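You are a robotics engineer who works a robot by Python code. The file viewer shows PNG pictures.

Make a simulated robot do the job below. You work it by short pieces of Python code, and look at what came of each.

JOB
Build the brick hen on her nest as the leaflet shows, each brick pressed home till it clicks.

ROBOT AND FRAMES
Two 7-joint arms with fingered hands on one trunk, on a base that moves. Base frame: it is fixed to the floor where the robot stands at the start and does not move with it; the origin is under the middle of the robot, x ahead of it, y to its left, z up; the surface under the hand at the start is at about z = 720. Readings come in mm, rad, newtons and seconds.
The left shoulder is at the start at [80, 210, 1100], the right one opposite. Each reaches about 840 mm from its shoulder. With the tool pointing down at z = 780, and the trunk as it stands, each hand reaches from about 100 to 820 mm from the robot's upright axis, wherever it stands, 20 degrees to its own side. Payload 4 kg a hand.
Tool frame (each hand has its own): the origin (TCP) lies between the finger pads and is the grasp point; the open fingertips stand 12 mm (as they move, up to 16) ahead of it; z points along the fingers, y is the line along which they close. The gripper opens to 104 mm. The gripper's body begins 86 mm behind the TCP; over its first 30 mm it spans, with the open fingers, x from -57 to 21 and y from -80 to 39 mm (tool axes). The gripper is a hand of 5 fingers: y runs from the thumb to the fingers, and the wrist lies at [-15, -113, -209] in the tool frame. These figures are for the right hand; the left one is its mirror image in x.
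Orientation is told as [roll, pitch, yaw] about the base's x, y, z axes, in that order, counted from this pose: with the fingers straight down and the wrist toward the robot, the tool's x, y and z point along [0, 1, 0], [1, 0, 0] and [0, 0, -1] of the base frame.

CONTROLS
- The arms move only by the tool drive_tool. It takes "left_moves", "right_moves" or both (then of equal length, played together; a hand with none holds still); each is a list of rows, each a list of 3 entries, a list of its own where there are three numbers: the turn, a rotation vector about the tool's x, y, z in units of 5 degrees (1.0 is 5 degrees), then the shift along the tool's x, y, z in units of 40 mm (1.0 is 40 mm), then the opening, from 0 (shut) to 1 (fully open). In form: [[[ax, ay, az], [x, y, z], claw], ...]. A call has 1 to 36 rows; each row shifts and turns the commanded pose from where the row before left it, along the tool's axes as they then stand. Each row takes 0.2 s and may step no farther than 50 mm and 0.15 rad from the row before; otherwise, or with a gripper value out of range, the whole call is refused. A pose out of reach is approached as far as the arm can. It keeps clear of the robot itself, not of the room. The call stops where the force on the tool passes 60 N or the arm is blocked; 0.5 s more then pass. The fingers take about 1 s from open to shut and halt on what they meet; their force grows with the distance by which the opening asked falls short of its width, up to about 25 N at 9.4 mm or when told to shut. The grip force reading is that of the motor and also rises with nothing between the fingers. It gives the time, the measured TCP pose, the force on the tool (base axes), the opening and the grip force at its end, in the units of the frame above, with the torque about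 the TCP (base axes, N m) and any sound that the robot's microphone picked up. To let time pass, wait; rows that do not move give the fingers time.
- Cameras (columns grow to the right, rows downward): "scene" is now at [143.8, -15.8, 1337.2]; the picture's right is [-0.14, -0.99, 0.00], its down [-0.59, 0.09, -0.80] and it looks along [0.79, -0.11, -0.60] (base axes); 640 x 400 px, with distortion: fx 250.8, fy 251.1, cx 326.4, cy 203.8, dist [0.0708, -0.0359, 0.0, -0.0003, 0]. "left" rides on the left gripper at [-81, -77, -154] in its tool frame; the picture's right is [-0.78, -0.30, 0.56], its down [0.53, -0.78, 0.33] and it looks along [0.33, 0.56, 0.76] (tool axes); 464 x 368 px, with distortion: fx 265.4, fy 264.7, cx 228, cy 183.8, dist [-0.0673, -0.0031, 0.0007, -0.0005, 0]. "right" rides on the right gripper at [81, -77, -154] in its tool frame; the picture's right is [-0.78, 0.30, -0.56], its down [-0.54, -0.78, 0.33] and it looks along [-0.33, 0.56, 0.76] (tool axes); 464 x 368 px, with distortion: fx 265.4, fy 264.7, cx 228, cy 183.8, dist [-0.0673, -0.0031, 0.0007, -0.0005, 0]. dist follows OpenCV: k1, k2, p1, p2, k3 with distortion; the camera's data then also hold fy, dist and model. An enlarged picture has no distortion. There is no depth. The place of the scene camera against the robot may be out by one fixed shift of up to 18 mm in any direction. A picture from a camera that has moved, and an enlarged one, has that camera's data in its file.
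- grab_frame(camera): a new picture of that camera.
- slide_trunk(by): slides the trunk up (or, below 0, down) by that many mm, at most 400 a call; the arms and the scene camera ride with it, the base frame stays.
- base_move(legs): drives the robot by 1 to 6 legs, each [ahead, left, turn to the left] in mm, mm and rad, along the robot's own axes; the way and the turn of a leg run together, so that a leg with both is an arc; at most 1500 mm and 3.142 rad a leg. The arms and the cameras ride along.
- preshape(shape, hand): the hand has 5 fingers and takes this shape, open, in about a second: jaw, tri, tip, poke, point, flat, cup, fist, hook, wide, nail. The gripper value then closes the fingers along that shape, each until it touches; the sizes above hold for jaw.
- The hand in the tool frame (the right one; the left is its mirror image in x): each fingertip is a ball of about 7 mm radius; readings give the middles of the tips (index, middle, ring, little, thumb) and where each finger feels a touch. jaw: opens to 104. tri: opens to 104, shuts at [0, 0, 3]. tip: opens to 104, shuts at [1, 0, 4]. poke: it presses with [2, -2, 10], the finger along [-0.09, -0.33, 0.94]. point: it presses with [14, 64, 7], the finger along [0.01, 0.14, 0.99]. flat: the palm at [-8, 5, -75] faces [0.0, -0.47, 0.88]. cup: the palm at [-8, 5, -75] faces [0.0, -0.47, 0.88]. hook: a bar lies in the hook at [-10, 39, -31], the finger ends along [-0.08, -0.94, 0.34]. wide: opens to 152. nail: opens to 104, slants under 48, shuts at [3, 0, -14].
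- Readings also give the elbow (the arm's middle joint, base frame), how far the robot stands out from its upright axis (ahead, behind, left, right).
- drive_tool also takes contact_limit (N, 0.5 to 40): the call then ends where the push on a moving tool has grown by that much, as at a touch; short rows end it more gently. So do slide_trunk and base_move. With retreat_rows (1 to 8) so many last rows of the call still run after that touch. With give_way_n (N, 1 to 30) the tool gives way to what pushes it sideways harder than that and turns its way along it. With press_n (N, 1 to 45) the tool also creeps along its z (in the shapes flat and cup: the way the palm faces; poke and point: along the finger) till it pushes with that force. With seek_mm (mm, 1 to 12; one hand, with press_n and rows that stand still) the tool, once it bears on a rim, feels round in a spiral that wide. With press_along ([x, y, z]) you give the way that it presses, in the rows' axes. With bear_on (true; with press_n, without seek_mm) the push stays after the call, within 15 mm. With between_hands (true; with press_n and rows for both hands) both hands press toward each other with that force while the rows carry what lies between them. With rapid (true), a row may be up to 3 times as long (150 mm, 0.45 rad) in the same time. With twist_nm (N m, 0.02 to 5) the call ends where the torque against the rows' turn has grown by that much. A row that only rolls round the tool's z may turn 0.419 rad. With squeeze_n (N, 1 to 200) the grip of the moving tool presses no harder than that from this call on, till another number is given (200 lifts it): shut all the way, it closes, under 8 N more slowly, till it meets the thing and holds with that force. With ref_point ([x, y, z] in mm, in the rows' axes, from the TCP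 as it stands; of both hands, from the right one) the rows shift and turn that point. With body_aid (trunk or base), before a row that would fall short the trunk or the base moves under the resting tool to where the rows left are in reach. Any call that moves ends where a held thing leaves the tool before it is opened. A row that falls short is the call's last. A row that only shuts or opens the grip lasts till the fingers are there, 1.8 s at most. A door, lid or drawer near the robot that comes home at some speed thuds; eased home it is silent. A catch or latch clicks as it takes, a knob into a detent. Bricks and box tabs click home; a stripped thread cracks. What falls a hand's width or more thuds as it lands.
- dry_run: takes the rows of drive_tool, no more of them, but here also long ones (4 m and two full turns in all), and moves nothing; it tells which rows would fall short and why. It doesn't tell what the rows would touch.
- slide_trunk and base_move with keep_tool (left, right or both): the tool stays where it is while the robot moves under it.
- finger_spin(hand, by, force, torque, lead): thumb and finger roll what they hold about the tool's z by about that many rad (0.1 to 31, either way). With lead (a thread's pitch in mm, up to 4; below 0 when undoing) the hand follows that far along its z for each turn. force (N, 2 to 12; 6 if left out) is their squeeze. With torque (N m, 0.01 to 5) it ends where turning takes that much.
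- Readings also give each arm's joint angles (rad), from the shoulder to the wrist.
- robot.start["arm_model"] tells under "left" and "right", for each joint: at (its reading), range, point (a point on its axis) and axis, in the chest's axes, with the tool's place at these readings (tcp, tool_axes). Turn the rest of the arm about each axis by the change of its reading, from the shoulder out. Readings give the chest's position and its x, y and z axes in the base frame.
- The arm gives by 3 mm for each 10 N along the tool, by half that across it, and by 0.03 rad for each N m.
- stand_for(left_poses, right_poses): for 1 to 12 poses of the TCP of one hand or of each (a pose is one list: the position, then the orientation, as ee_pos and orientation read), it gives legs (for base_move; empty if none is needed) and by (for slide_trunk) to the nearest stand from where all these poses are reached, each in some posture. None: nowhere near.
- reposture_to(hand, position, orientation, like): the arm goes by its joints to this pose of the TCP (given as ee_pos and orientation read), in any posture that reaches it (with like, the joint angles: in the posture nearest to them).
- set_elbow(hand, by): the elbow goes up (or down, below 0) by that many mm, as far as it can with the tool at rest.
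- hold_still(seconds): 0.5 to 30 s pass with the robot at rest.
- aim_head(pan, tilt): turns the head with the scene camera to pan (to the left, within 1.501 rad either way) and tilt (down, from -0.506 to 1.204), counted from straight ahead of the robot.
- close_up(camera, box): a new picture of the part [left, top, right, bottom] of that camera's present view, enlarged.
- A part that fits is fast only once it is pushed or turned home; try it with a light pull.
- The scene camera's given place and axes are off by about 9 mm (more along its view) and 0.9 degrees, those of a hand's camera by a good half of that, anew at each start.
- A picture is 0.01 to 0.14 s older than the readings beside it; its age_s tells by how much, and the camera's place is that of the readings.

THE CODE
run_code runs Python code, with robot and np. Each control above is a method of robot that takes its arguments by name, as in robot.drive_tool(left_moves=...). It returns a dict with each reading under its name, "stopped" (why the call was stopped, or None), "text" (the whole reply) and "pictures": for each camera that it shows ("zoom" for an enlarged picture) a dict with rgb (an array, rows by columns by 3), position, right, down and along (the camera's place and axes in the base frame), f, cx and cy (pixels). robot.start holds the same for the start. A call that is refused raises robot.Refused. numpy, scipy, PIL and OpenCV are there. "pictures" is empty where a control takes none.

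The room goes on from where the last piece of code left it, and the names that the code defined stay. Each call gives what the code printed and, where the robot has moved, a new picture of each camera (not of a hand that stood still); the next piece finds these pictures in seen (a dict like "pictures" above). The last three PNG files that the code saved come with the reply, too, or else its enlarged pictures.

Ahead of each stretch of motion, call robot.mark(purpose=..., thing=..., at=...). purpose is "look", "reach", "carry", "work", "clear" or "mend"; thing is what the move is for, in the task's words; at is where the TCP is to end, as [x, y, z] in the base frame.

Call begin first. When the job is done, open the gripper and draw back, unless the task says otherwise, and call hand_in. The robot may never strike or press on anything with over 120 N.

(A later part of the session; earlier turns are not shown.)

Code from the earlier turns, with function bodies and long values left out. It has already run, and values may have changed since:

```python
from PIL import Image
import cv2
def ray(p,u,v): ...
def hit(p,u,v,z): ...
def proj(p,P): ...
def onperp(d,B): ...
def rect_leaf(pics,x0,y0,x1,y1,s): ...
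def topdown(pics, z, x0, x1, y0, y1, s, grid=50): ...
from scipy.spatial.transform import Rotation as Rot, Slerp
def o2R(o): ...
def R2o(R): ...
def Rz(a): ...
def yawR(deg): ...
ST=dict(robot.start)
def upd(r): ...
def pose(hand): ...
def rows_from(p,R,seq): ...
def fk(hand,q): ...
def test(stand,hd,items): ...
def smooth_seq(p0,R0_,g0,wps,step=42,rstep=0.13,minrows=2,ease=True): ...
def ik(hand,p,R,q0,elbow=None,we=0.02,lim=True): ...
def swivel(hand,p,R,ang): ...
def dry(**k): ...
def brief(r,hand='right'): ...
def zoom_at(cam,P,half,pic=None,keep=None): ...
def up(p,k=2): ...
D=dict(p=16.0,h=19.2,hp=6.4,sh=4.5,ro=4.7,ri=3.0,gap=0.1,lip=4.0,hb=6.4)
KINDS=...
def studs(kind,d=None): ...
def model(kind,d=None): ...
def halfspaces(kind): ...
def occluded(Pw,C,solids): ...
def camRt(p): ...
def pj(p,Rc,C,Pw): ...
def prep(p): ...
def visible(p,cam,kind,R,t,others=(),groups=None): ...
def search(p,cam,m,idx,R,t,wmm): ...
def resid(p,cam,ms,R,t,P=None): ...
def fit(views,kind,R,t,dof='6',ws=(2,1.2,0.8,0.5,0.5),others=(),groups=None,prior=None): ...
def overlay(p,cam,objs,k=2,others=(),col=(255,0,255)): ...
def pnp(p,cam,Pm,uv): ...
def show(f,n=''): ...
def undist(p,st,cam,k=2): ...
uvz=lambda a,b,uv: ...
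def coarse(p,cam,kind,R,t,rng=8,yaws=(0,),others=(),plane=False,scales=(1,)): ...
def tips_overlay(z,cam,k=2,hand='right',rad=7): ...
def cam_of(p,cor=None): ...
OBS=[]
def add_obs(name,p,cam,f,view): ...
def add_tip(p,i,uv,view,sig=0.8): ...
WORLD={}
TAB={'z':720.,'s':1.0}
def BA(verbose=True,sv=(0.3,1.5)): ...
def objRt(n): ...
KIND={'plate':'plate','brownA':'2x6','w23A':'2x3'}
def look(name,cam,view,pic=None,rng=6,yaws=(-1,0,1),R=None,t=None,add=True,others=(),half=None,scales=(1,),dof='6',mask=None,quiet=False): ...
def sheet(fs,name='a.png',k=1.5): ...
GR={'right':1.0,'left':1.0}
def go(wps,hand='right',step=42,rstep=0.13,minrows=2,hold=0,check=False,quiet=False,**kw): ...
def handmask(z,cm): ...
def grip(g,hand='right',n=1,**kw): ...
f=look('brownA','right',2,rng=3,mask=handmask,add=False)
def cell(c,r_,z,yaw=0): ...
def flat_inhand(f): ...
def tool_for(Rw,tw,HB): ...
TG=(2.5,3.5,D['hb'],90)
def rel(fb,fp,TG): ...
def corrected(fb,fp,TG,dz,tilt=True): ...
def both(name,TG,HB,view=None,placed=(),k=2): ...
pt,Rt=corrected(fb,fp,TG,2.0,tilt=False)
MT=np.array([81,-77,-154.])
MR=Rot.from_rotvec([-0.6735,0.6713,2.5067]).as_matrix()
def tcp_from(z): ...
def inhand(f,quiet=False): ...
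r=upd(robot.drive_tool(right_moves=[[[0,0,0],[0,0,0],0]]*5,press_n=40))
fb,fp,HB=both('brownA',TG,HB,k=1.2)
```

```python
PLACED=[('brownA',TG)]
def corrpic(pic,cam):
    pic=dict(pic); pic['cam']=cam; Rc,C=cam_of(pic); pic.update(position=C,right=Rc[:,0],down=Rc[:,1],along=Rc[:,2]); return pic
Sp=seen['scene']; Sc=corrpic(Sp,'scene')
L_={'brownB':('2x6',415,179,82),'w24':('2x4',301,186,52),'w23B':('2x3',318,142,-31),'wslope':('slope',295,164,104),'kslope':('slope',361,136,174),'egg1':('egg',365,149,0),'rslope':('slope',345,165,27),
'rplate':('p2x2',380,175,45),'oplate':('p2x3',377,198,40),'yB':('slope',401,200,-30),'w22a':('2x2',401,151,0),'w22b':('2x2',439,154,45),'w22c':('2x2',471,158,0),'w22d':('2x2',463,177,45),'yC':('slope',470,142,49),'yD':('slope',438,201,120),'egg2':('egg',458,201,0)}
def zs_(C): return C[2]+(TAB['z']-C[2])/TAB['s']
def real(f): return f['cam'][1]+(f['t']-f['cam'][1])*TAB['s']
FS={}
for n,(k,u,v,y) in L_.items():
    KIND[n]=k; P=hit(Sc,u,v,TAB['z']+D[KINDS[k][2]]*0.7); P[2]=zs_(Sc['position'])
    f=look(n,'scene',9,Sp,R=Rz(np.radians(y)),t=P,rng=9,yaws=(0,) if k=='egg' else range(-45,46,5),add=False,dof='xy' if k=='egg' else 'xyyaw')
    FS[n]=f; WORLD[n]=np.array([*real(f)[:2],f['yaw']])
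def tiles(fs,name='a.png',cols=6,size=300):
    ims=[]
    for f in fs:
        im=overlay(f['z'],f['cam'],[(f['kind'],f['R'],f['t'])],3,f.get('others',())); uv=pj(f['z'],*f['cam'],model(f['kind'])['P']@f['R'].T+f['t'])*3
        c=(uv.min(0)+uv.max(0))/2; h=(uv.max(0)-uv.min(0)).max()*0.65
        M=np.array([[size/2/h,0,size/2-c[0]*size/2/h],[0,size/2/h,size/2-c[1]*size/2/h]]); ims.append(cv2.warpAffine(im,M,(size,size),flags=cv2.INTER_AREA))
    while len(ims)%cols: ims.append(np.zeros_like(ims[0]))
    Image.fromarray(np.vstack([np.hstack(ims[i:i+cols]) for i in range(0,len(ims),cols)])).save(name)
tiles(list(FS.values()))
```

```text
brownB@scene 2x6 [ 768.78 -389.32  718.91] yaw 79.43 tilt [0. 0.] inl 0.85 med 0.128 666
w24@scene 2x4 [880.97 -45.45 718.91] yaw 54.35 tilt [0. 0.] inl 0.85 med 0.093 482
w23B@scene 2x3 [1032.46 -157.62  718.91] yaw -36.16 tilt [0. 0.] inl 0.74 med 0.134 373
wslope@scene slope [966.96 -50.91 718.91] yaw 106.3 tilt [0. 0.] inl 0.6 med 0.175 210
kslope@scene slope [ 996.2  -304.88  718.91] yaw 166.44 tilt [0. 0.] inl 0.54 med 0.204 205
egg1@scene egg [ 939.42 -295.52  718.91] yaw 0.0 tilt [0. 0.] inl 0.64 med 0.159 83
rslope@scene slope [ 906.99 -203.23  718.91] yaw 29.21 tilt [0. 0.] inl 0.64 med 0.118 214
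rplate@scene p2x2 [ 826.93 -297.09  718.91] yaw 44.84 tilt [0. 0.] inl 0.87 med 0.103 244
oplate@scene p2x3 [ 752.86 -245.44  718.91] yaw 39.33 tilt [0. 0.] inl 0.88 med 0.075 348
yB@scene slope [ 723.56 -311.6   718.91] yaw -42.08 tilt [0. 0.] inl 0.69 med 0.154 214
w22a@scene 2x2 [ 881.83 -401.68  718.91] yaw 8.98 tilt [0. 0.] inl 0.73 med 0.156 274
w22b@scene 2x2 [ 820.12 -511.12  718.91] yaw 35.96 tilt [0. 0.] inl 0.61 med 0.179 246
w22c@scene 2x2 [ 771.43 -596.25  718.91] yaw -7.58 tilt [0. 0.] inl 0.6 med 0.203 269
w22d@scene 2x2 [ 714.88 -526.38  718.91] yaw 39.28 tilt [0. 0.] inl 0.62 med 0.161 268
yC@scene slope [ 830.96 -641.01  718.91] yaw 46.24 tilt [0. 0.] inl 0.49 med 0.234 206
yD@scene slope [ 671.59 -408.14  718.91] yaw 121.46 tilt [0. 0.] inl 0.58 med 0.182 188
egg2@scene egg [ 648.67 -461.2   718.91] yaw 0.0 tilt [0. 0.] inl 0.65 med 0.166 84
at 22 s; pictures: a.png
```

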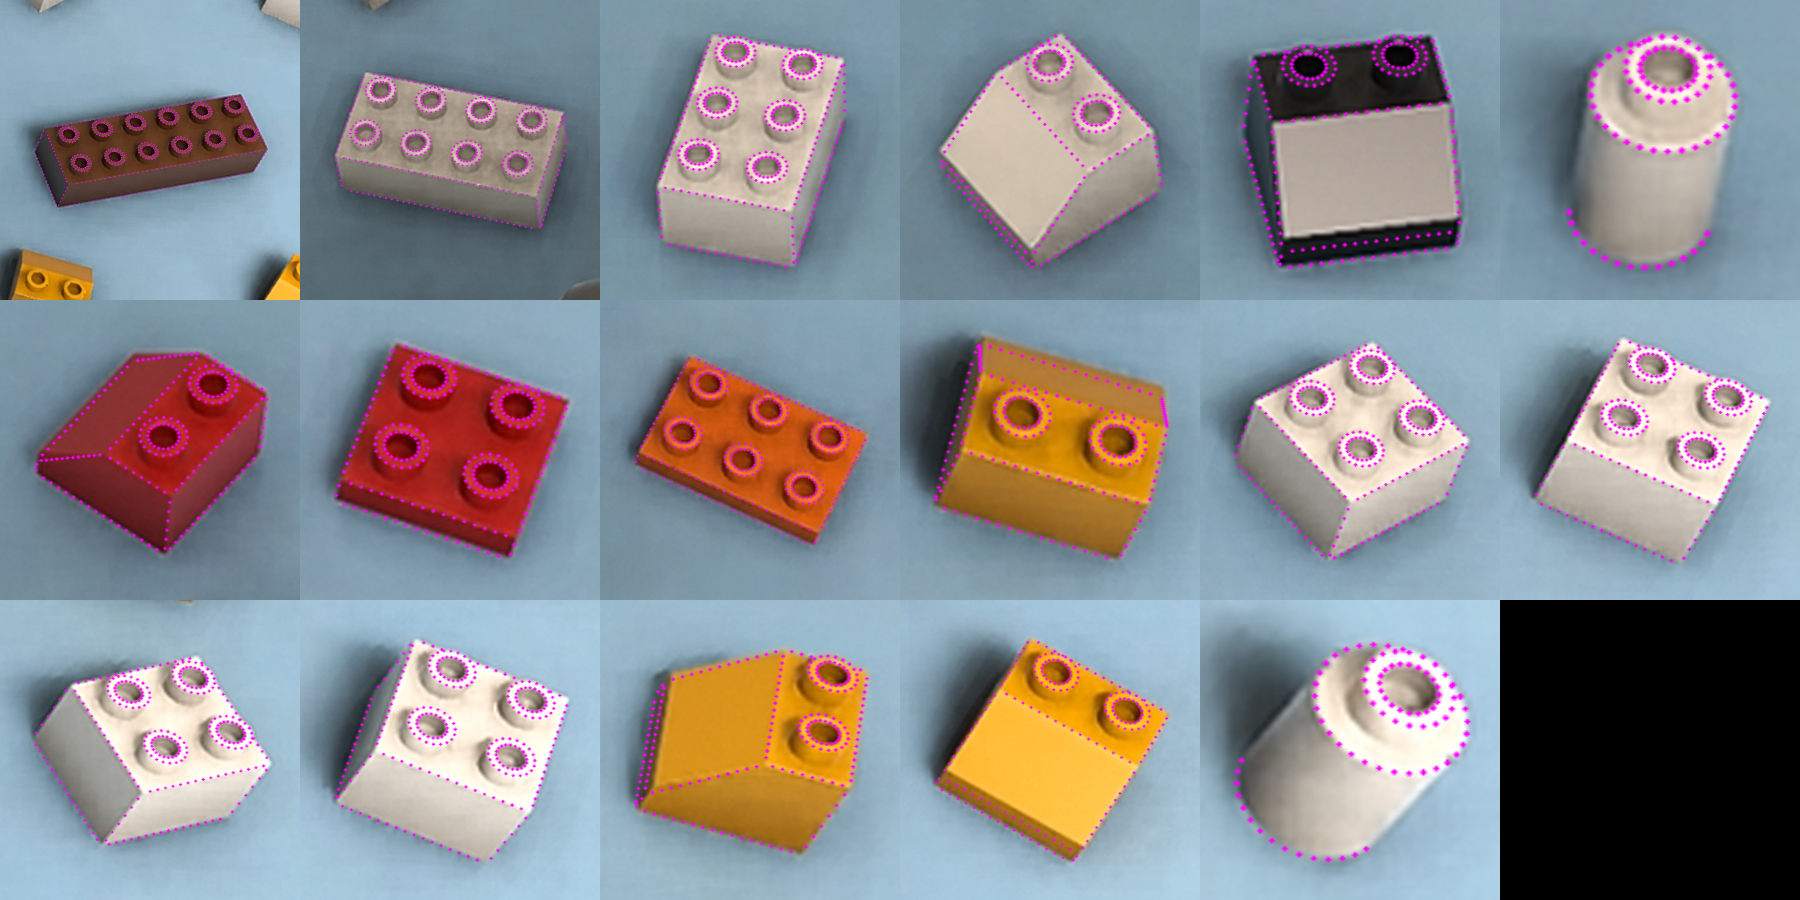

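```python
D['lip']=6.3
def rot_between(R0_,R1_,f_): return Rot.from_rotvec(Rot.from_matrix(R1_@R0_.T).as_rotvec()*f_).as_matrix()@R0_
def arc(p,R,pt,Rt,g0,g1,zc,up=22,down=18):
    """waypoints: rise, cross at height zc, come down on pt"""
    d=(pt-p)*[1,1,0]; L=np.linalg.norm(d); a=min(0.25,35/max(L,1))
    z1=max(zc,p[2]+up+8); z2=max(zc,pt[2]+down+8)
    A=p+[0,0,max(up,z1-p[2]-22)]; B=np.r_[(p+d*a)[:2],z1]; C_=np.r_[(pt-d*a)[:2],z2]; E=pt+[0,0,max(down,z2-pt[2]-22)]
    return [(A,R,g0),(B,rot_between(R,Rt,a*0.6),g0+(g1-g0)*a),(C_,rot_between(R,Rt,1-a*0.6),g1),(E,Rt,g1),(pt,Rt,g1)]
def grasp_pose(n,psi,h=16.5,off=(0,0),tilt=0):
    Rw,tw=objRt(n); R=yawR(psi)@Rot.from_euler('y',tilt,degrees=True).as_matrix()
    return tw+Rw@[off[0],off[1],0]+[0,0,h-3.5]-R@[0,0,3.5],R
robot.mark(purpose='clear',thing='first brown 2x6 brick',at=(pose('right')[0]).tolist())
r=grip(0.42)
pg,Rg=grasp_pose('brownB',WORLD['brownB'][2]-90,17)
robot.mark(purpose='reach',thing='second brown 2x6 brick',at=pg.tolist())
p,R=pose('right')
r=go(arc(p,R,pg+[0,0,28],Rg,0.42,0.48,795,down=10),step=40,check=True)
```

```text
stopped: None | t=24.7 ee_pos=[716.4, 30.6, 744.9] orientation=[0.007, -0.01, 1.053] ft_force=[1.1, 0.5, -0.4] moment=[0.01, -0.01, 0.02] width=43.3 gripper_force=0.1 elbow=[379.3, -45.9, 902.7] chest [353.9, 86.9, 1190.2]
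   extra: {'left_mean force': [-0.08, 0.01, 0.07], 'right_mean force': [-0.02, 0.12, -0.05], "right joints allow a turn about the tool's z of": [0.524, -0.349]}
   tips [[9.0, 29.1, 4.1], [-8.6, 29.1, 4.4], [-25.8, -6.4, -56.4], [-35.9, -8.1, -62.2], [0.0, -30.4, 2.8]]
stopped: None | t=28.6 ee_pos=[762.9, -388.3, 746.2] orientation=[0.001, 0.011, -0.189] ft_force=[-0.2, 0.6, 0.7] moment=[0.01, 0.02, 0.0] width=48.2 gripper_force=0.0 elbow=[397.0, -225.2, 905.2] chest [355.2, 85.4, 1191.5]
   extra: {"right joints allow a turn about the tool's z of": [3.316, -2.618]}
   rows 14 err [ -4.2  -1.2 -21.2] [ 0.17  0.61 -0.26] q [1.442, 0.351, -0.958, 1.475, 0.545, -1.091, -0.438]
at 29 s; pictures: scene, right
```

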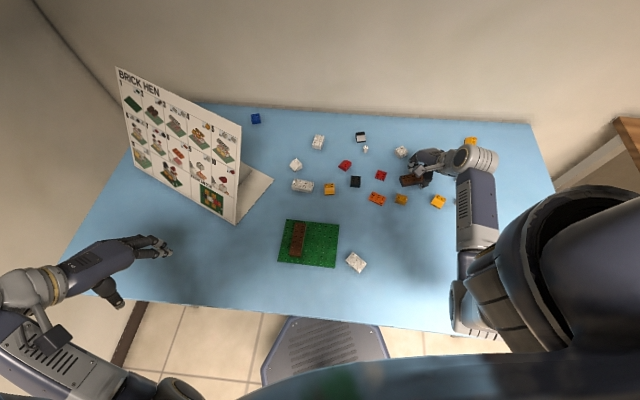

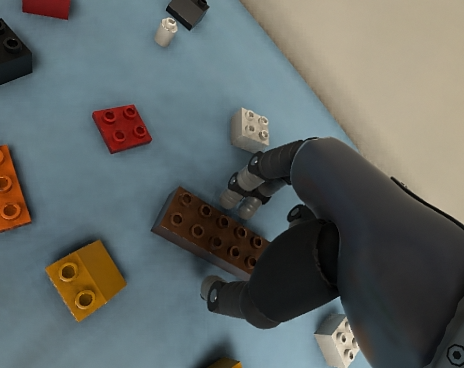

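```python
def cmdpos(hand='right',row=None):
    r=robot.dry_run(**{hand+'_moves':[row or [[0,0,0],[0,0,0],float(GR[hand])]]}); k=[k for k in r if 'fingertips' in k and hand in k][0]
    p,R=pose(hand); return (np.array(r[k])-np.array(ST[hand+'_fingertips'])@R.T).mean(0)
print(cmdpos(),pose('right')[0])
def placed_solids(fp): return [(KIND[n],fp['R']@Rz(np.radians(tg[3])),fp['t']+fp['R']@np.array([(tg[0]-4.5)*16,(3.5-tg[1])*16,tg[2]])) for n,tg in PLACED]
Rw,tw=objRt('plate')
fp=look('plate','scene',4,seen['scene'],rng=5,others=placed_solids(dict(R=Rw,t=tw)))
fa=look('brownA','scene',4,seen['scene'],R=placed_solids(fp)[0][1],t=placed_solids(fp)[0][2],rng=0,add=False); rel(fa,fp,TG)
fb=look('brownB','right',4,seen['right'],rng=4,mask=handmask); inhand(fb)
fs=[fb]+[look(n,'right',4,seen['right'],rng=4,mask=handmask) for n in('yB','rplate','w22a')]
for n in('brownB','yB','rplate','w22a'): add_obs(n,FS[n]['z'],FS[n]['cam'],fit([(FS[n]['z'],FS[n]['cam'])],KIND[n],FS[n]['R'],FS[n]['t'],ws=(0.6,0.5,0.4)),9)
for n in('yA','k22'):
    k,u,v,y={'yA':('slope',329,189,170),'k22':('2x2',355,181,-15)}[n]; KIND[n]=k; P=hit(Sc,u,v,TAB['z']+13); P[2]=zs_(Sc['position'])
    f=look(n,'scene',4,seen['scene'],R=Rz(np.radians(y)),t=P,rng=9,yaws=range(-45,46,5),add=False,dof='xyyaw'); WORLD[n]=np.array([*real(f)[:2],f['yaw']]); fs.append(f)
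BA(); tiles(fs); print(WORLD['plate'],WORLD['brownB'])
```

```text
[ 765.82914743 -387.72260608  747.23069293] [ 762.9 -388.3  746.2]
plate@scene plate [ 6.9852e+02 -5.7000e-01  7.1885e+02] yaw -118.91 tilt [0.1  0.04] inl 0.96 med 0.066 1827
brownA@scene 2x6 [714.06  27.54 725.  ] yaw -28.88 tilt [-0.14 -0.11] inl 0.94 med 0.077 666
   brick - target (plate axes): [-0.11 -0.    0.2 ] [0.14 0.25 0.02]
brownB@right 2x6 [ 766.55 -387.97  721.22] yaw 79.34 tilt [0.1  0.07] inl 0.94 med 0.053 511
   in hand [ 0.21  2.54 22.89] [-0.54  0.1   0.06]
yB@right slope [ 721.49 -309.99  721.42] yaw -41.37 tilt [-0.32 -0.19] inl 0.93 med 0.077 168
rplate@right p2x2 [ 825.42 -295.93  720.34] yaw 44.88 tilt [-0.25 -0.09] inl 0.97 med 0.068 262
w22a@right 2x2 [ 880.33 -400.84  720.44] yaw 8.8 tilt [-0.09  0.16] inl 0.95 med 0.051 261
yA@scene slope [ 837.79 -119.02  718.91] yaw 162.16 tilt [0. 0.] inl 0.7 med 0.149 188
k22@scene 2x2 [ 832.98 -207.46  718.91] yaw -27.88 tilt [0. 0.] inl 0.75 med 0.157 252
right [ 0.5 -4.2  3.   3.2 -4.3 15.2] sd [0.4 0.4 1.  1.1 1.  1.3]
scene [  6.3  -5.3 -16.6 -20.9  -5.9  -2.1] sd [0.8 0.7 1.2 1.2 1.3 1.6]
z,s [721.4  -2.7] [1.  1.3]
[1.2, 0.8, 3.6, 1.7, 2.3, 1.7, 1.4, 2.6, 1.1, 1.1, 2.9, 1.0, 3.8, 3.2, 2.8, 2.5, 8.5, 2.7, 5.9, 0.4, 0.9, 1.3, 1.5, 0.5, 3.1, 1.3, 0.8]
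('right', 0) [ 0.2  0.1  0.4 -1.   0.  -0.4]
('right', 1) [-0.3  0.2 -0.2  0.9  0.2  0.5]
('right', 3) [-0.1 -0.1 -0.7  0.1  0.4 -0.8]
('right', 4) [ 0.1 -0.1  0.3  0.2 -1.3  0.8]
('scene', 0) [ 0.3 -0.  -0.4 -0.  -0.7 -1.1]
('scene', 4) [-0.1 -0.2 -0.1 -2.2  1.   4.5]
('scene', 9) [-0.1  0.1  0.7  1.3 -0.7 -1.3]
[ 6.98610288e+02 -4.16571098e-01 -1.18822275e+02] [ 767.42915735 -387.93599739   79.03685484]
at 29 s; pictures: scene, a.png
```

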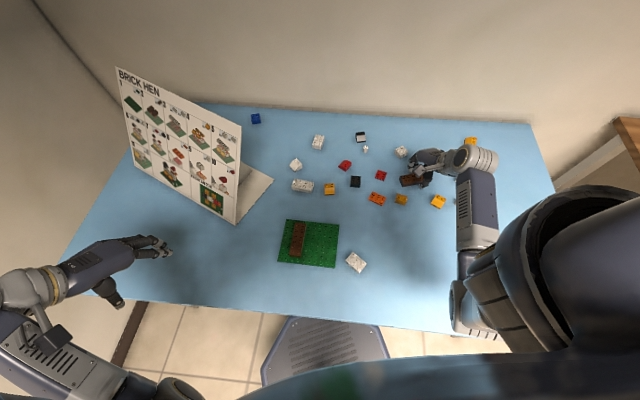

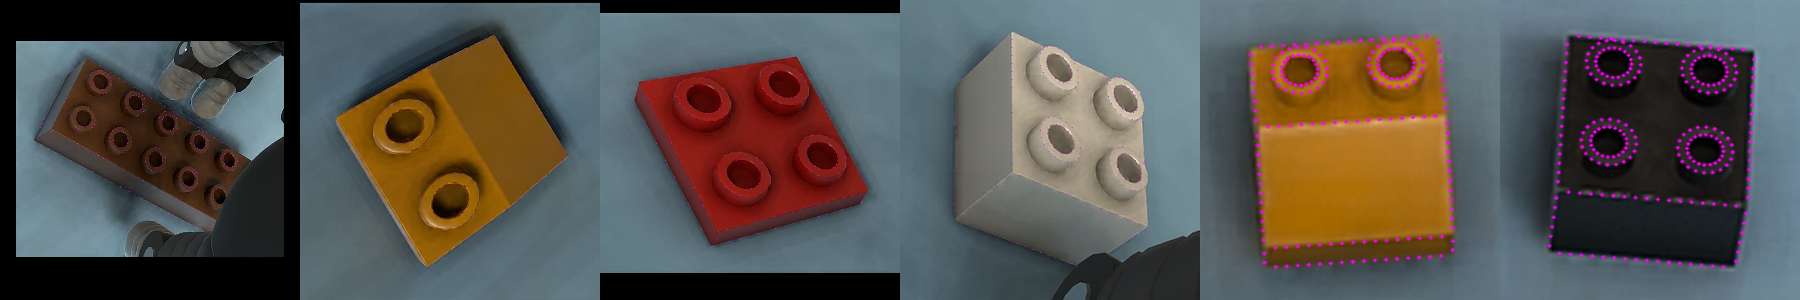

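```python
EP=[0]
def new_epoch(n='plate'):
    EP[0]+=1; old=f'{n}_{EP[0]}'
    if any(o['name']==n for o in OBS):
        WORLD[old]=WORLD[n].copy()
        for o in OBS:
            if o['name']==n: o['name']=old
last=[o for o in OBS if o['name']=='plate' and o['cam']=='scene' and o['view']==4]
new_epoch(); last[0]['name']='plate'; BA(False)
def refit(f,**k):
    cm=cam_of(f['z']); Rc,C=f['cam']; R=cm[0]@Rc.T@f['R']; t=cm[1]+cm[0]@Rc.T@(f['t']-C); g=dict(f); g.update(R=R,t=t,cam=cm,yaw=float(np.degrees(np.arctan2(R[1,0],R[0,0])))); return g
def to_grasp(f,psi_off,want,tilt=0):
    """relative move that brings the brick's bottom middle to 'want' (upright tool axes), tool upright or tilted"""
    f=refit(f); pz,Rz_=tcp_from(f['z']); p,R=pose('right'); Ru=yawR(f['yaw']+psi_off); Rg=Ru@Rot.from_euler('y',tilt,degrees=True).as_matrix()
    tip=real(f)-Ru@(np.array(want,float)-[0,0,3.5])
    return p+(tip-Rg@[0,0,3.5])-pz,Rg@Rz_.T@R
pg,Rg=to_grasp(fb,-90,(0,-2.5,18))
r=go([(pg,Rg,0.46)],minrows=2)
r=grip(0)
f=look('brownB','right',None,rng=3,mask=handmask,add=False); HB=inhand(f)
TG=(5.5,3.5,D['hb'],-90)
for yw in(90,-90):
    pt,Rt=tool_for(*cell(*TG[:3],yw),HB); print(yw,pt.round(1),R2o(Rt).round(3))
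```

```text
right [ 0.5 -4.3  2.5  3.1 -4.3 15.4] sd [0.4 0.5 1.1 1.1 1.  1.3]
scene [  5.8  -5.5 -16.9 -20.8  -5.6  -0.1] sd [0.8 0.8 1.3 1.1 1.3 1.6]
z,s [721.9  -2.7] [1.  1.3]
stopped: None | t=29.5 ee_pos=[771.5, -389.5, 741.7] orientation=[-0.002, -0.003, -0.188] ft_force=[0.2, -0.1, -0.1] moment=[0.01, 0.01, -0.02] width=47.3 gripper_force=0.0 elbow=[402.7, -225.6, 904.5] chest [355.3, 85.4, 1191.5]
   extra: {"right joints allow a turn about the tool's z of": [3.316, -2.269]}
   rows 3 err [ 3.3 -0.3  1. ] [-0.19 -0.15  0.37] q [1.421, 0.36, -0.955, 1.447, 0.552, -1.056, -0.436]
stopped: None | t=30.8 ee_pos=[771.3, -389.3, 741.8] orientation=[-0.004, -0.004, -0.188] ft_force=[-1.1, 0.0, -0.7] moment=[0.0, 0.02, -0.02] width=24.9 gripper_force=24.9 elbow=[402.7, -225.6, 904.5] chest [355.2, 85.4, 1191.5]
   extra: {'left_mean force': [-0.03, 0.25, -0.04], 'right_mean force': [-0.2, -0.01, 0.17], 'right_touch': [[9.6, 13.2, 4.3], [-9.0, 12.1, 3.7], None, None, [0.0, -18.6, 3.3]], "right joints allow a turn about the tool's z of": [3.316, -2.269]}
   tips [[8.3, 18.0, 4.4], [-9.1, 17.7, 4.4], [-24.8, -6.9, -56.5], [-36.3, -8.2, -63.2], [-0.2, -22.6, 3.8]]
brownB@right 2x6 [ 766.44 -388.21  722.82] yaw 77.98 tilt [-0.17  0.79] inl 0.93 med 0.055 425
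   in hand [-0.26 -4.62 19.27] [ 0.02  0.53 -1.28]
90 [689.4 -17.3 747.1] [ 9.00e-03 -1.00e-03 -2.06e+00]
-90 [693.6  -9.1 747.1] [ 9.000e-03 -1.000e-03  1.082e+00]
at 31 s; pictures: scene, right, 149_zoom.png
```

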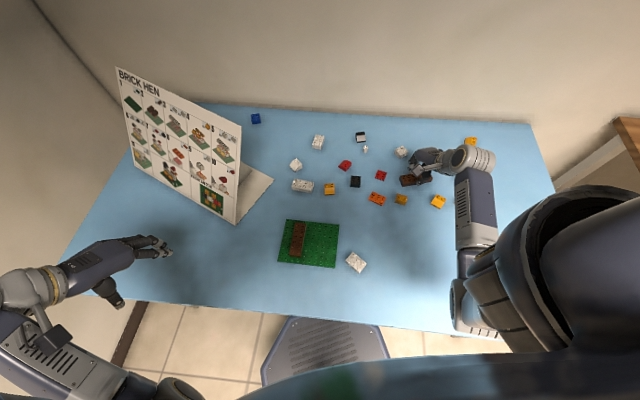

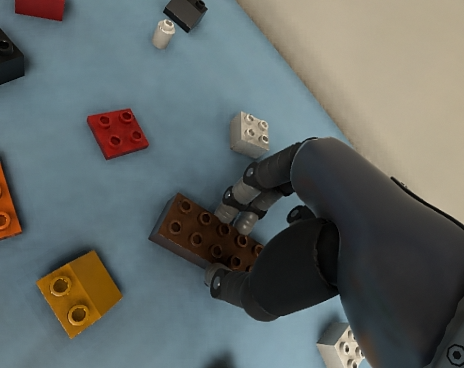

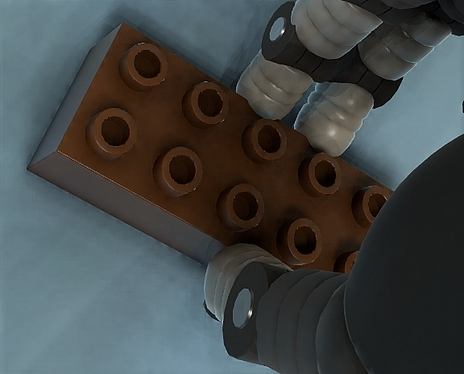

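```python
LOG=[]
def go(wps,hand='right',step=42,rstep=0.13,minrows=2,hold=0,check=True,blend=0.7,**kw):
    pm,R=pose(hand); pc=cmdpos(hand); e0=pm-pc
    p=pm-e0*(blend if np.linalg.norm(e0)<5 else 1)
    seq=smooth_seq(p,R,GR[hand],wps,step,rstep,minrows); seq+=[seq[-1]]*hold
    rows=rows_from(p,R,seq)
    if check:
        t=dry(**{hand+'_moves':rows})
        if 'every row' not in t: raise RuntimeError(t)
    r=upd(robot.drive_tool(**{hand+'_moves':rows},**kw)); GR[hand]=seq[-1][2]
    short(r,hand); p2,R2=pose(hand); e1=p2-cmdpos(hand); LOG.append((e0,e1,seq[-1][0]-p))
    print('   rows',len(rows),'err',(p2-seq[-1][0]).round(1),np.degrees(Rot.from_matrix(R2@seq[-1][1].T).as_rotvec()).round(2),'meas-cmd',e0.round(1),e1.round(1),'q',ST[hand+'_joint angles'])
    return r
def short(r,hand='right'):
    g=lambda k:r.get(hand+'_'+k)
    known=set(robot.start.keys()); ex_={k:v for k,v in r.items() if k not in known and 'mean force' not in k and 'joints allow' not in k}
    print(f"t={r['t']} stop={r.get('stopped')} pos={g('ee_pos')} ori={np.degrees(g('orientation')).round(1)} F={g('ft_force')} w={g('width')} elbow={g('elbow')}",ex_ or '')
brief=short
TG=(5.5,3.5,D['hb'],-90)
pt,Rt=tool_for(*cell(*TG),HB); p,R=pose('right')
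robot.mark(purpose='carry',thing='second brown 2x6 brick',at=pt.tolist())
r=go(arc(p,R,pt+[0,0,12],Rt,0,0,795),step=38)
Rw,tw=objRt('plate')
fb,fp,HB=both('brownB',TG,HB,view=5,placed=placed_solids(dict(R=Rw,t=tw)),k=1.5)
```

```text
t=34.3 stop=None pos=[694.9, -9.9, 757.3] ori=[ 0.5  0.1 61.9] F=[-0.2, -0.4, -0.7] w=20.3 elbow=[369.9, -38.3, 907.6] {'right_touch': [[8.8, 13.6, 4.1], [-10.2, 14.0, 3.7], None, None, [-1.1, -18.4, 2.8]]}
   rows 15 err [ 1.3 -0.8 -1.8] [-0.16  0.01 -0.05] meas-cmd [ 0.1 -0.7 -0.1] [ 0.4 -0.4 -1.9] q [1.237, -0.309, -1.14, 1.848, 0.344, -1.546, -1.293]
brownB@right 2x6 [693.74 -14.33 738.99] yaw 152.55 tilt [0.67 0.57] inl 0.94 med 0.055 426
   in hand [-0.69 -4.   19.52] [0.74 0.11 0.66]
plate@right plate [699.85  -1.38 723.25] yaw -119.34 tilt [ 0.11 -0.02] inl 0.78 med 0.109 929
   brick - target (plate axes): [-1.71  0.99  9.73] [-0.23 -0.79  1.89]
at 34 s; pictures: scene, right, a.png
```

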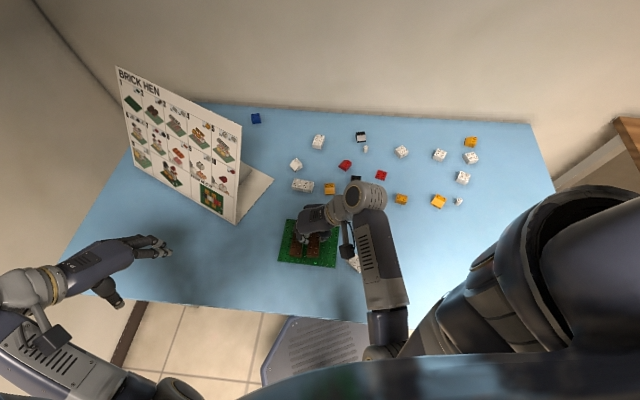

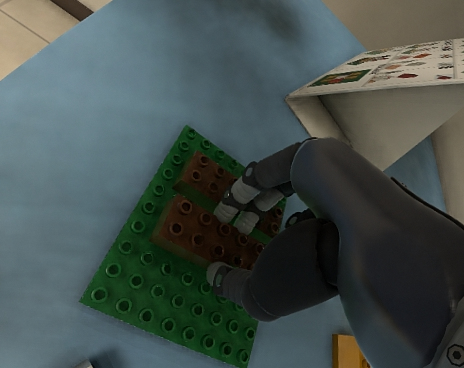

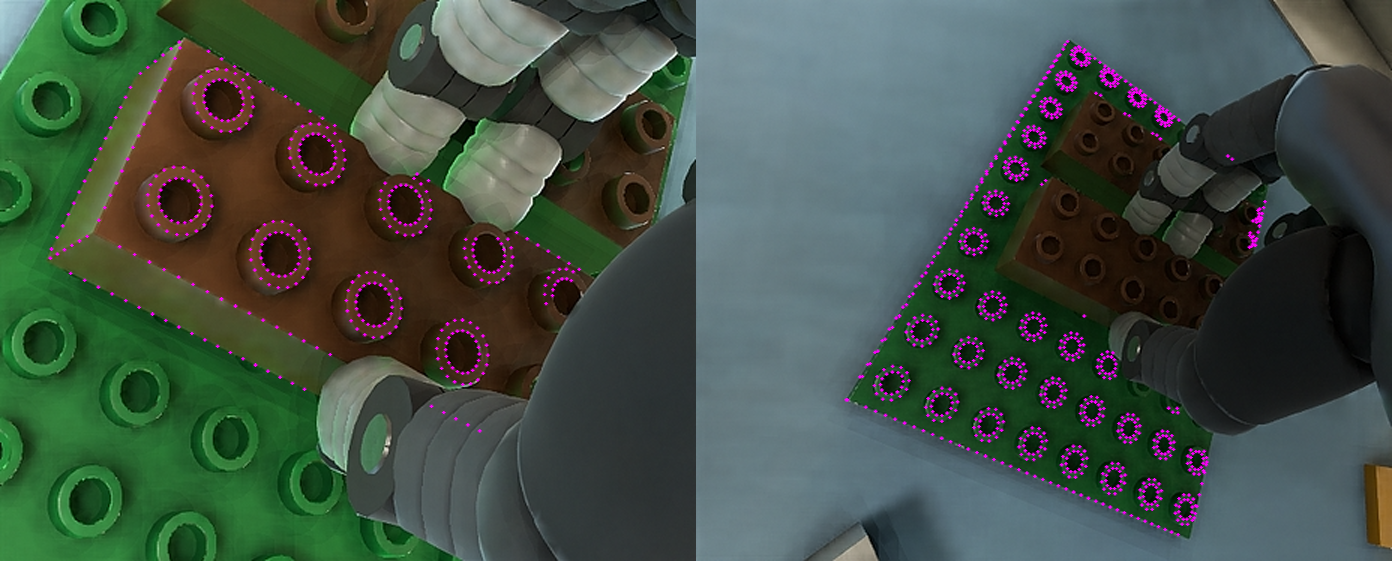

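```python
def setdown(fb,fp,TG,tilt=True,dz1=6.0,dz2=2.0,lim=4,**kw):
    p1,R1=corrected(fb,fp,TG,dz1,tilt); p2,R2=corrected(fb,fp,TG,dz2,tilt); p,R=pose('right')
    # 'corrected' works from the picture's pose; carry its shift over to the reading
    pm,R=pose('right'); pc=cmdpos(); pz,_=tcp_from(fb['z']); e0=(pm+pz)/2-pc
    p0=pm-0.6*e0
    seq=[(p1,R1,0),((p1*0.6+p2*0.4),R1,0),(p2,R2,0)]
    r=upd(robot.drive_tool(right_moves=rows_from(p0,R,seq),contact_limit=lim,**kw)); short(r); print('   e0',e0.round(1)); return r
def solids():
    Rw,tw=objRt('plate'); return placed_solids(dict(R=Rw,t=tw))
WORLD['plate']=np.array([*real(fp)[:2],fp['yaw']])
r=setdown(fb,fp,TG)
fb,fp,HB=both('brownB',TG,HB,placed=solids(),k=1.0)
```

```text
t=35.8 stop=stopped in row 3 (right hand): the force on the tool changed by as much as was asked; the commanded pose now lies on the row's line, as far along as the tool got pos=[694.3, -10.7, 751.8] ori=[ 0.1 -0.7 60. ] F=[0.5, 0.6, 1.9] w=20.3 elbow=[365.3, -23.2, 910.2] {'right_touch': [[9.4, 14.9, 4.0], [-8.6, 13.6, 3.8], None, None, [-0.3, -18.2, 2.5]], 'stopped in row 3 (right hand)': "the force on the tool changed by as much as was asked; the commanded pose now lies on the row's line, as far along as the tool got"}
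   e0 [ 0.4 -0.8 -1.1]
brownB@right 2x6 [691.76 -13.9  732.94] yaw 149.95 tilt [-0.01 -0.05] inl 0.97 med 0.05 423
   in hand [ 0.07 -4.04 19.4 ] [ 0.71 -0.04 -0.05]
plate@right plate [ 6.9953e+02 -3.6000e-01  7.2273e+02] yaw -119.27 tilt [-0.03  0.06] inl 0.76 med 0.121 921
   brick - target (plate axes): [-0.38 -0.14  4.2 ] [-0.08  0.08 -0.77]
at 36 s; pictures: scene, right, a.png
```

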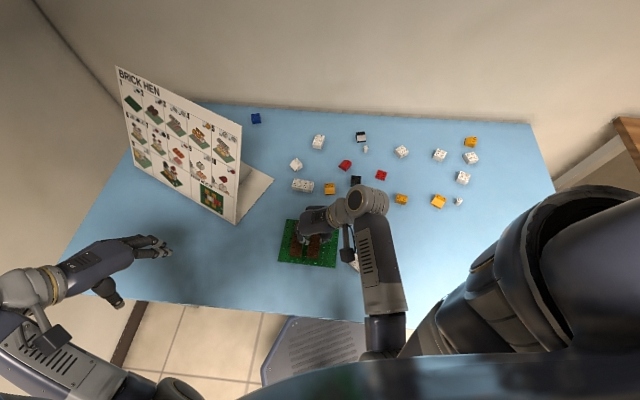

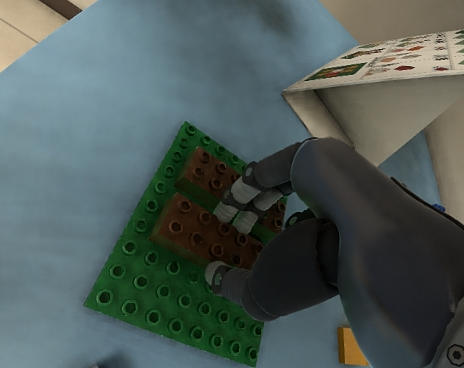

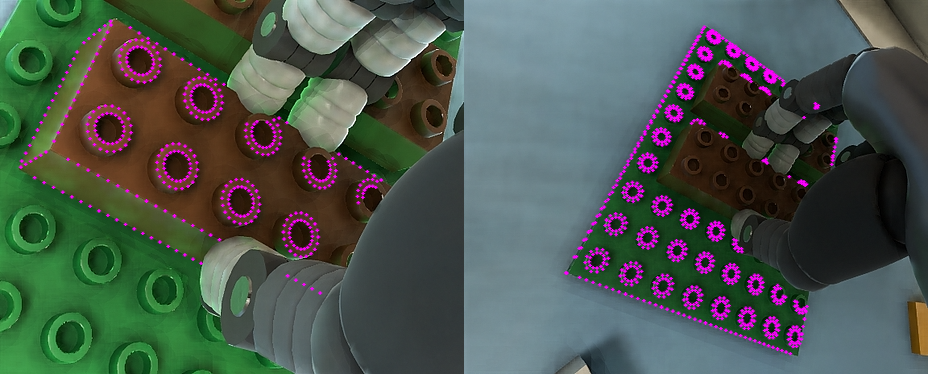

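```python
def press(n,rows=6,name='',**kw):
    robot.mark(purpose='work',thing=name,at=(pose('right')[0]-[0,0,4]).tolist())
    r=upd(robot.drive_tool(right_moves=[[[0,0,0],[0,0,0],float(GR['right'])]]*rows,press_n=n,**kw)); short(r); print('   cmd',cmdpos().round(1)); return r
r=press(40,name='second brown 2x6 brick')
fb,fp,HB=both('brownB',TG,HB,placed=solids(),k=1.0)
```

```text
t=37.3 stop=None pos=[693.8, -9.7, 749.0] ori=[-0.5 -2.5 59.8] F=[-1.7, -4.3, 39.6] w=22.3 elbow=[365.1, -26.2, 913.4] {'right_touch': [[9.1, 12.1, 4.3], [-7.8, 31.7, 1.3], None, None, [-1.1, -19.4, 3.0]]}
   cmd [693.8 -11.  731.9]
brownB@right 2x6 [691.2  -13.44 731.53] yaw 150.65 tilt [-0.68 -0.82] inl 0.96 med 0.057 402
   in hand [-0.14 -5.99 17.79] [ 1.49 -0.43  0.74]
plate@right plate [6.9867e+02 4.9000e-01 7.2227e+02] yaw -119.22 tilt [ 0.01 -0.01] inl 0.74 med 0.12 913
   brick - target (plate axes): [-0.19  0.29  3.26] [ 0.21  1.05 -0.13]
at 37 s; pictures: scene, a.png
```

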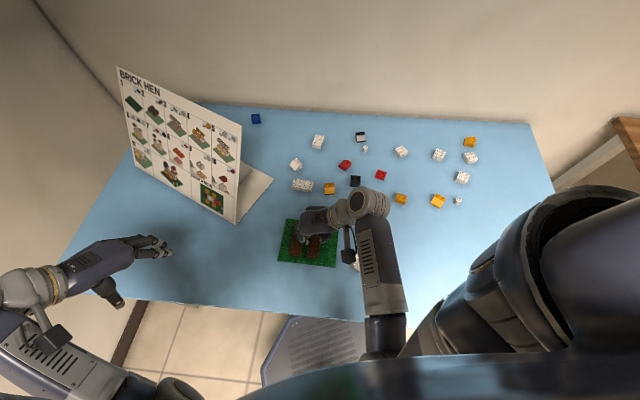

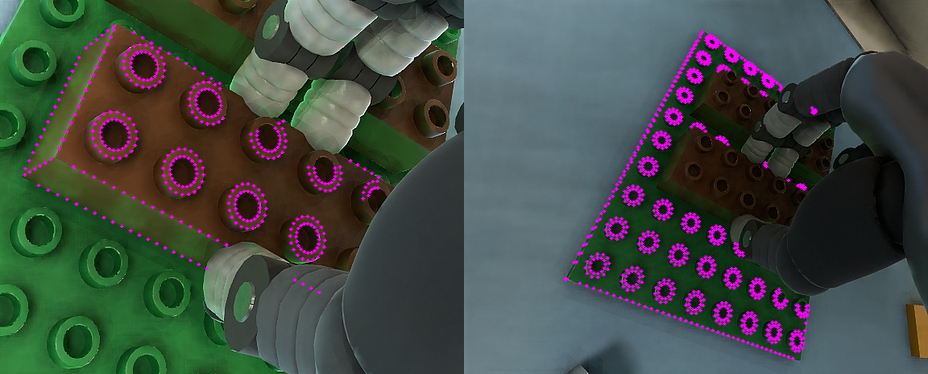

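```python
print(r['right_fingertips'],r['right_moment'],r['right_mean force'])
p,R=pose('right')
za_=zoom_at('right',p+R@[0,25,0],39); zb_=zoom_at('scene',p,40); zc_=zoom_at('left',p,39)
Image.fromarray(np.hstack([tips_overlay(za_,cam_of(za_)),up(zc_)])).save('a.png'); Image.fromarray(tips_overlay(zb_,cam_of(zb_))).save('b.png')
```

```text
[[10.0, 15.7, 4.4], [-9.3, 15.9, 2.8], [-24.8, -5.4, -65.1], [-36.8, -5.3, -70.9], [-1.7, -23.5, 2.7]] [0.41, -0.4, 0.03] [-0.9, -2.88, 28.91]
at 37 s; pictures: a.png, b.png
```

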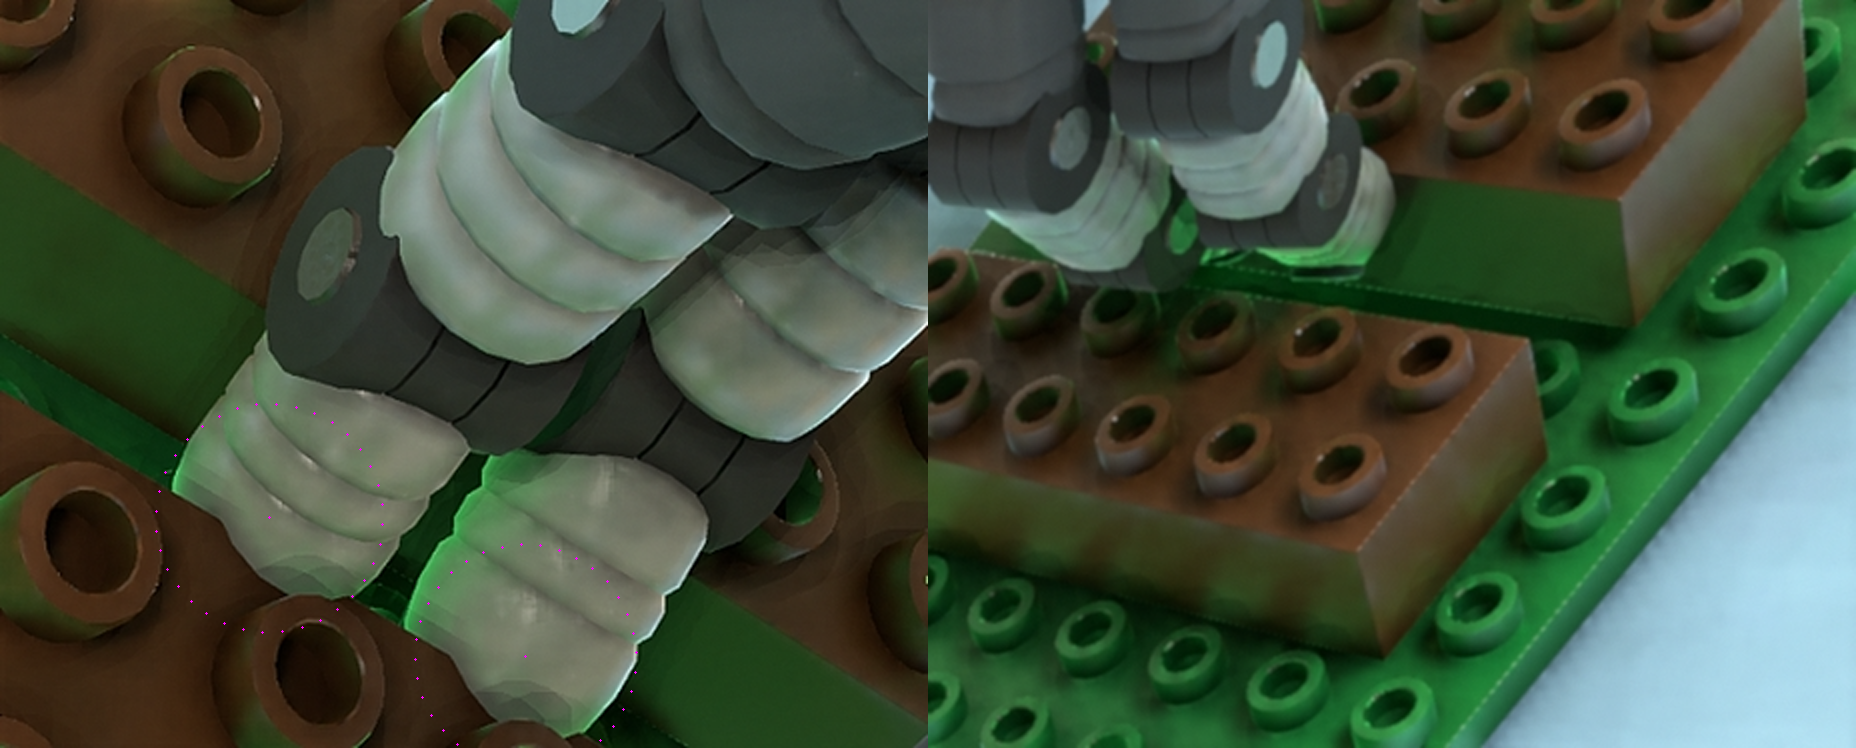

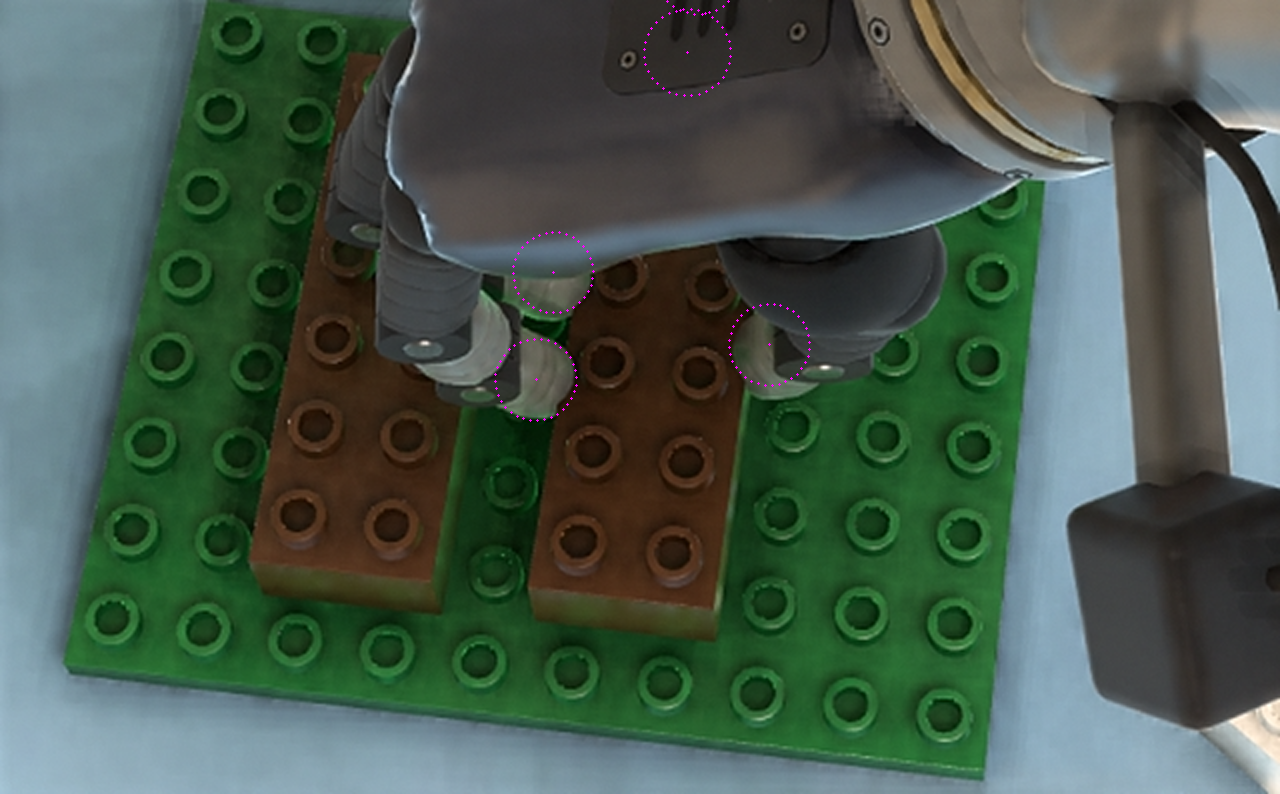

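```python
r=upd(robot.hold_still(seconds=0.5)); short(r); print(r['right_moment'],r['right_fingertips'],cmdpos())
```

```text
t=37.8 stop=None pos=[693.8, -9.6, 748.9] ori=[-0.6 -2.6 59.8] F=[-1.7, -4.8, 39.1] w=23.0 elbow=[365.1, -26.2, 913.4] {'right_touch': [[8.8, 11.3, 3.3], [-7.8, 32.0, 1.1], None, None, [-0.9, -19.8, 2.4]]}
[0.34, -0.38, 0.0] [[10.0, 15.7, 4.4], [-9.3, 15.9, 2.8], [-24.8, -5.4, -65.1], [-36.8, -5.3, -70.9], [-1.7, -23.5, 2.7]] [693.83796005 -10.98814109 731.90511159]
at 38 s; pictures: scene
```

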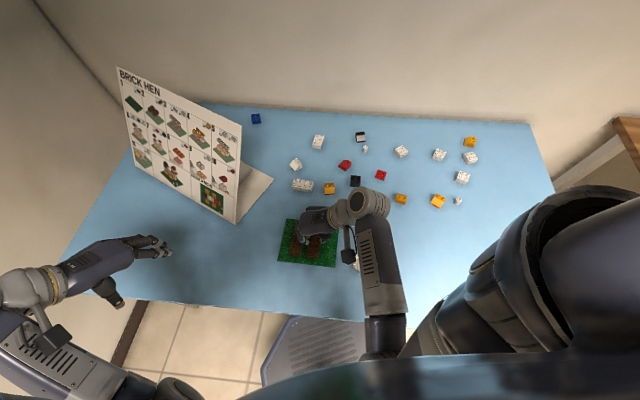

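```python
def raw(rows,**kw):
    r=upd(robot.drive_tool(right_moves=[[list(map(float,a)),[float(x)/40 for x in b],float(g)] for a,b,g in rows],**kw)); GR['right']=rows[-1][2]; short(r); return r
Z3=[0,0,0]
robot.mark(purpose='work',thing='second brown 2x6 brick',at=[692,-13,766])
r=raw([(Z3,[0,0,-10],0),(Z3,[0,0,-7.5],0),(Z3,[0,-0.5,0],0.25),(Z3,[0,-1.5,0],0.34),(Z3,[0,-0.5,-2],0.36),(Z3,[0,0,-10],0.38),(Z3,[0,0,-11],0.38)])
print(cmdpos(),r['right_fingertips'])
Rp=robot.grab_frame(camera='right')['pictures']['right']
fp=look('plate','right',None,Rp,rng=5,mask=handmask,others=solids()+[('2x6',*cell(5.5,3.5,9,90))],add=False)
WORLD['plate']=np.array([*real(fp)[:2],fp['yaw']])
Rb,tb=cell(5.5,3.5,9,-90)
fb=look('brownB','right',None,Rp,R=Rb,t=tb,rng=3,mask=handmask,add=False); rel(fb,fp,TG); inhand(fb); sheet([fb,fp],k=1)
```

```text
t=40.6 stop=None pos=[690.8, -14.3, 772.4] ori=[ 0.3 -0.9 59.9] F=[0.0, -0.4, 0.1] w=40.3 elbow=[369.3, -35.3, 910.5] 
[691.00524885 -14.04268126 772.32246078] [[8.6, 27.2, 3.9], [-9.3, 27.4, 3.7], [-24.9, -6.9, -56.0], [-36.1, -8.5, -62.3], [-0.1, -27.7, 3.1]]
plate@right plate [699.59   0.85 721.31] yaw -118.73 tilt [ 0.16 -0.01] inl 0.71 med 0.128 1015
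brownB@right 2x6 [692.32 -13.15 730.46] yaw 151.18 tilt [-0.71 -0.98] inl 0.95 med 0.055 538
   brick - target (plate axes): [-0.21  0.33  3.13] [ 0.3   1.26 -0.09]
   in hand [-0.71 -1.07 40.3 ] [-0.29  0.51  1.18]
at 41 s; pictures: scene, right, a.png
```

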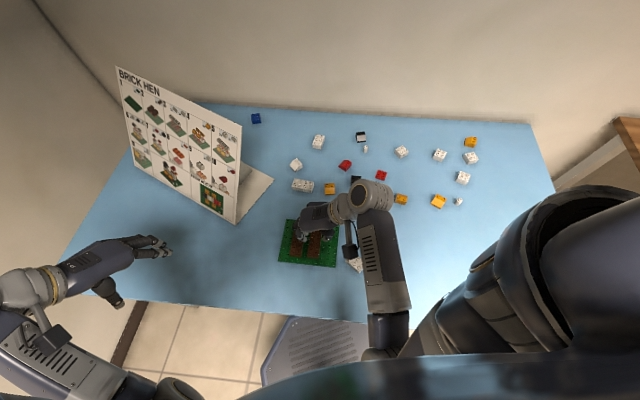

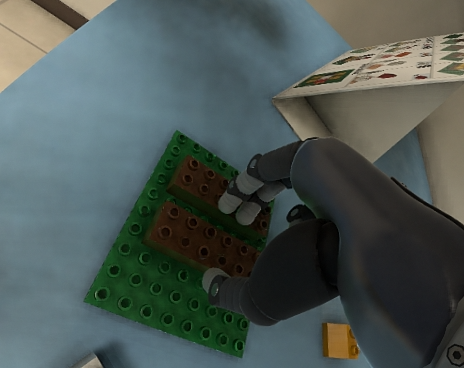

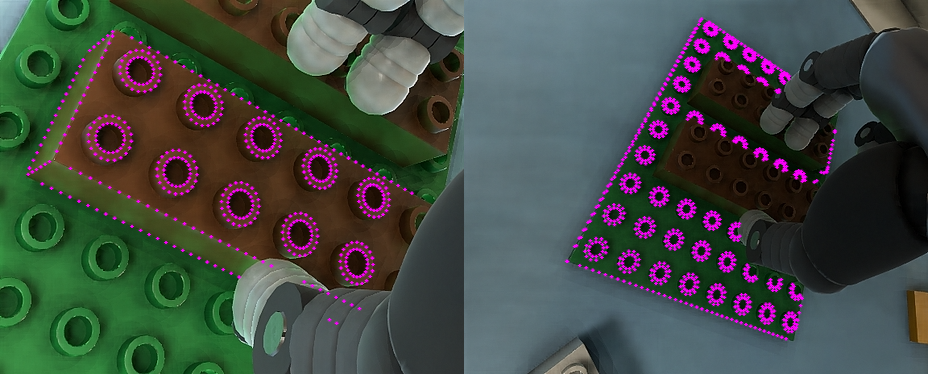

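```python
r=raw([(Z3,[0,0,1],0.15),(Z3,[0,0,2],0.0),(Z3,[0,0,1.5],0.0)])
print(r['right_fingertips'])
r=press(42,rows=7,name='second brown 2x6 brick'); print(r['right_fingertips'],r['right_moment'])
Rp=robot.grab_frame(camera='right')['pictures']['right']
fp=look('plate','right',None,Rp,rng=4,mask=handmask,others=solids()+[('2x6',*cell(5.5,3.5,6,90))],add=False)
Rb,tb=cell(5.5,3.5,7,-90)
fb=look('brownB','right',None,Rp,R=Rb,t=tb,rng=3,mask=handmask,add=False); rel(fb,fp,TG); inhand(fb); sheet([fb,fp],k=1)
```

```text
t=41.6 stop=None pos=[691.6, -14.1, 767.6] ori=[ 0.4 -1.  59.9] F=[0.4, 0.0, 0.0] w=19.1 elbow=[364.7, -34.0, 912.3] 
[[9.1, 13.9, 4.1], [-8.2, 13.9, 4.0], [-24.9, -6.9, -56.0], [-36.1, -8.5, -62.3], [0.0, -19.6, 2.2]]
t=43.9 stop=None pos=[692.6, -11.6, 759.5] ori=[-0.1 -1.7 59.8] F=[0.7, -0.7, 40.9] w=0.0 elbow=[363.6, -28.7, 910.7] {'right_touch': [[5.1, 1.9, 8.5], None, None, None, [-1.7, -9.7, 8.8]], 'heard': 'click'}
   cmd [691.4 -13.3 742.2]
[[8.3, -1.6, 1.2], [-8.1, -2.0, 3.2], [-25.0, -5.8, -61.2], [-37.4, -6.9, -66.8], [-0.5, -10.1, 3.1]] [0.04, 0.24, 0.03]
plate@right plate [ 6.9915e+02 -6.8000e-01  7.2137e+02] yaw -118.91 tilt [ 0.15 -0.06] inl 0.78 med 0.11 972
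brownB@right 2x6 [691.72 -14.73 727.51] yaw 151.1 tilt [-0.02 -0.07] inl 0.91 med 0.052 316
   brick - target (plate axes): [-0.1   0.27  0.13] [0.15 0.1  0.01]
   in hand [-1.64 -4.03 30.88] [ 1.69 -0.02  1.43]
at 44 s; pictures: scene, right, a.png
```

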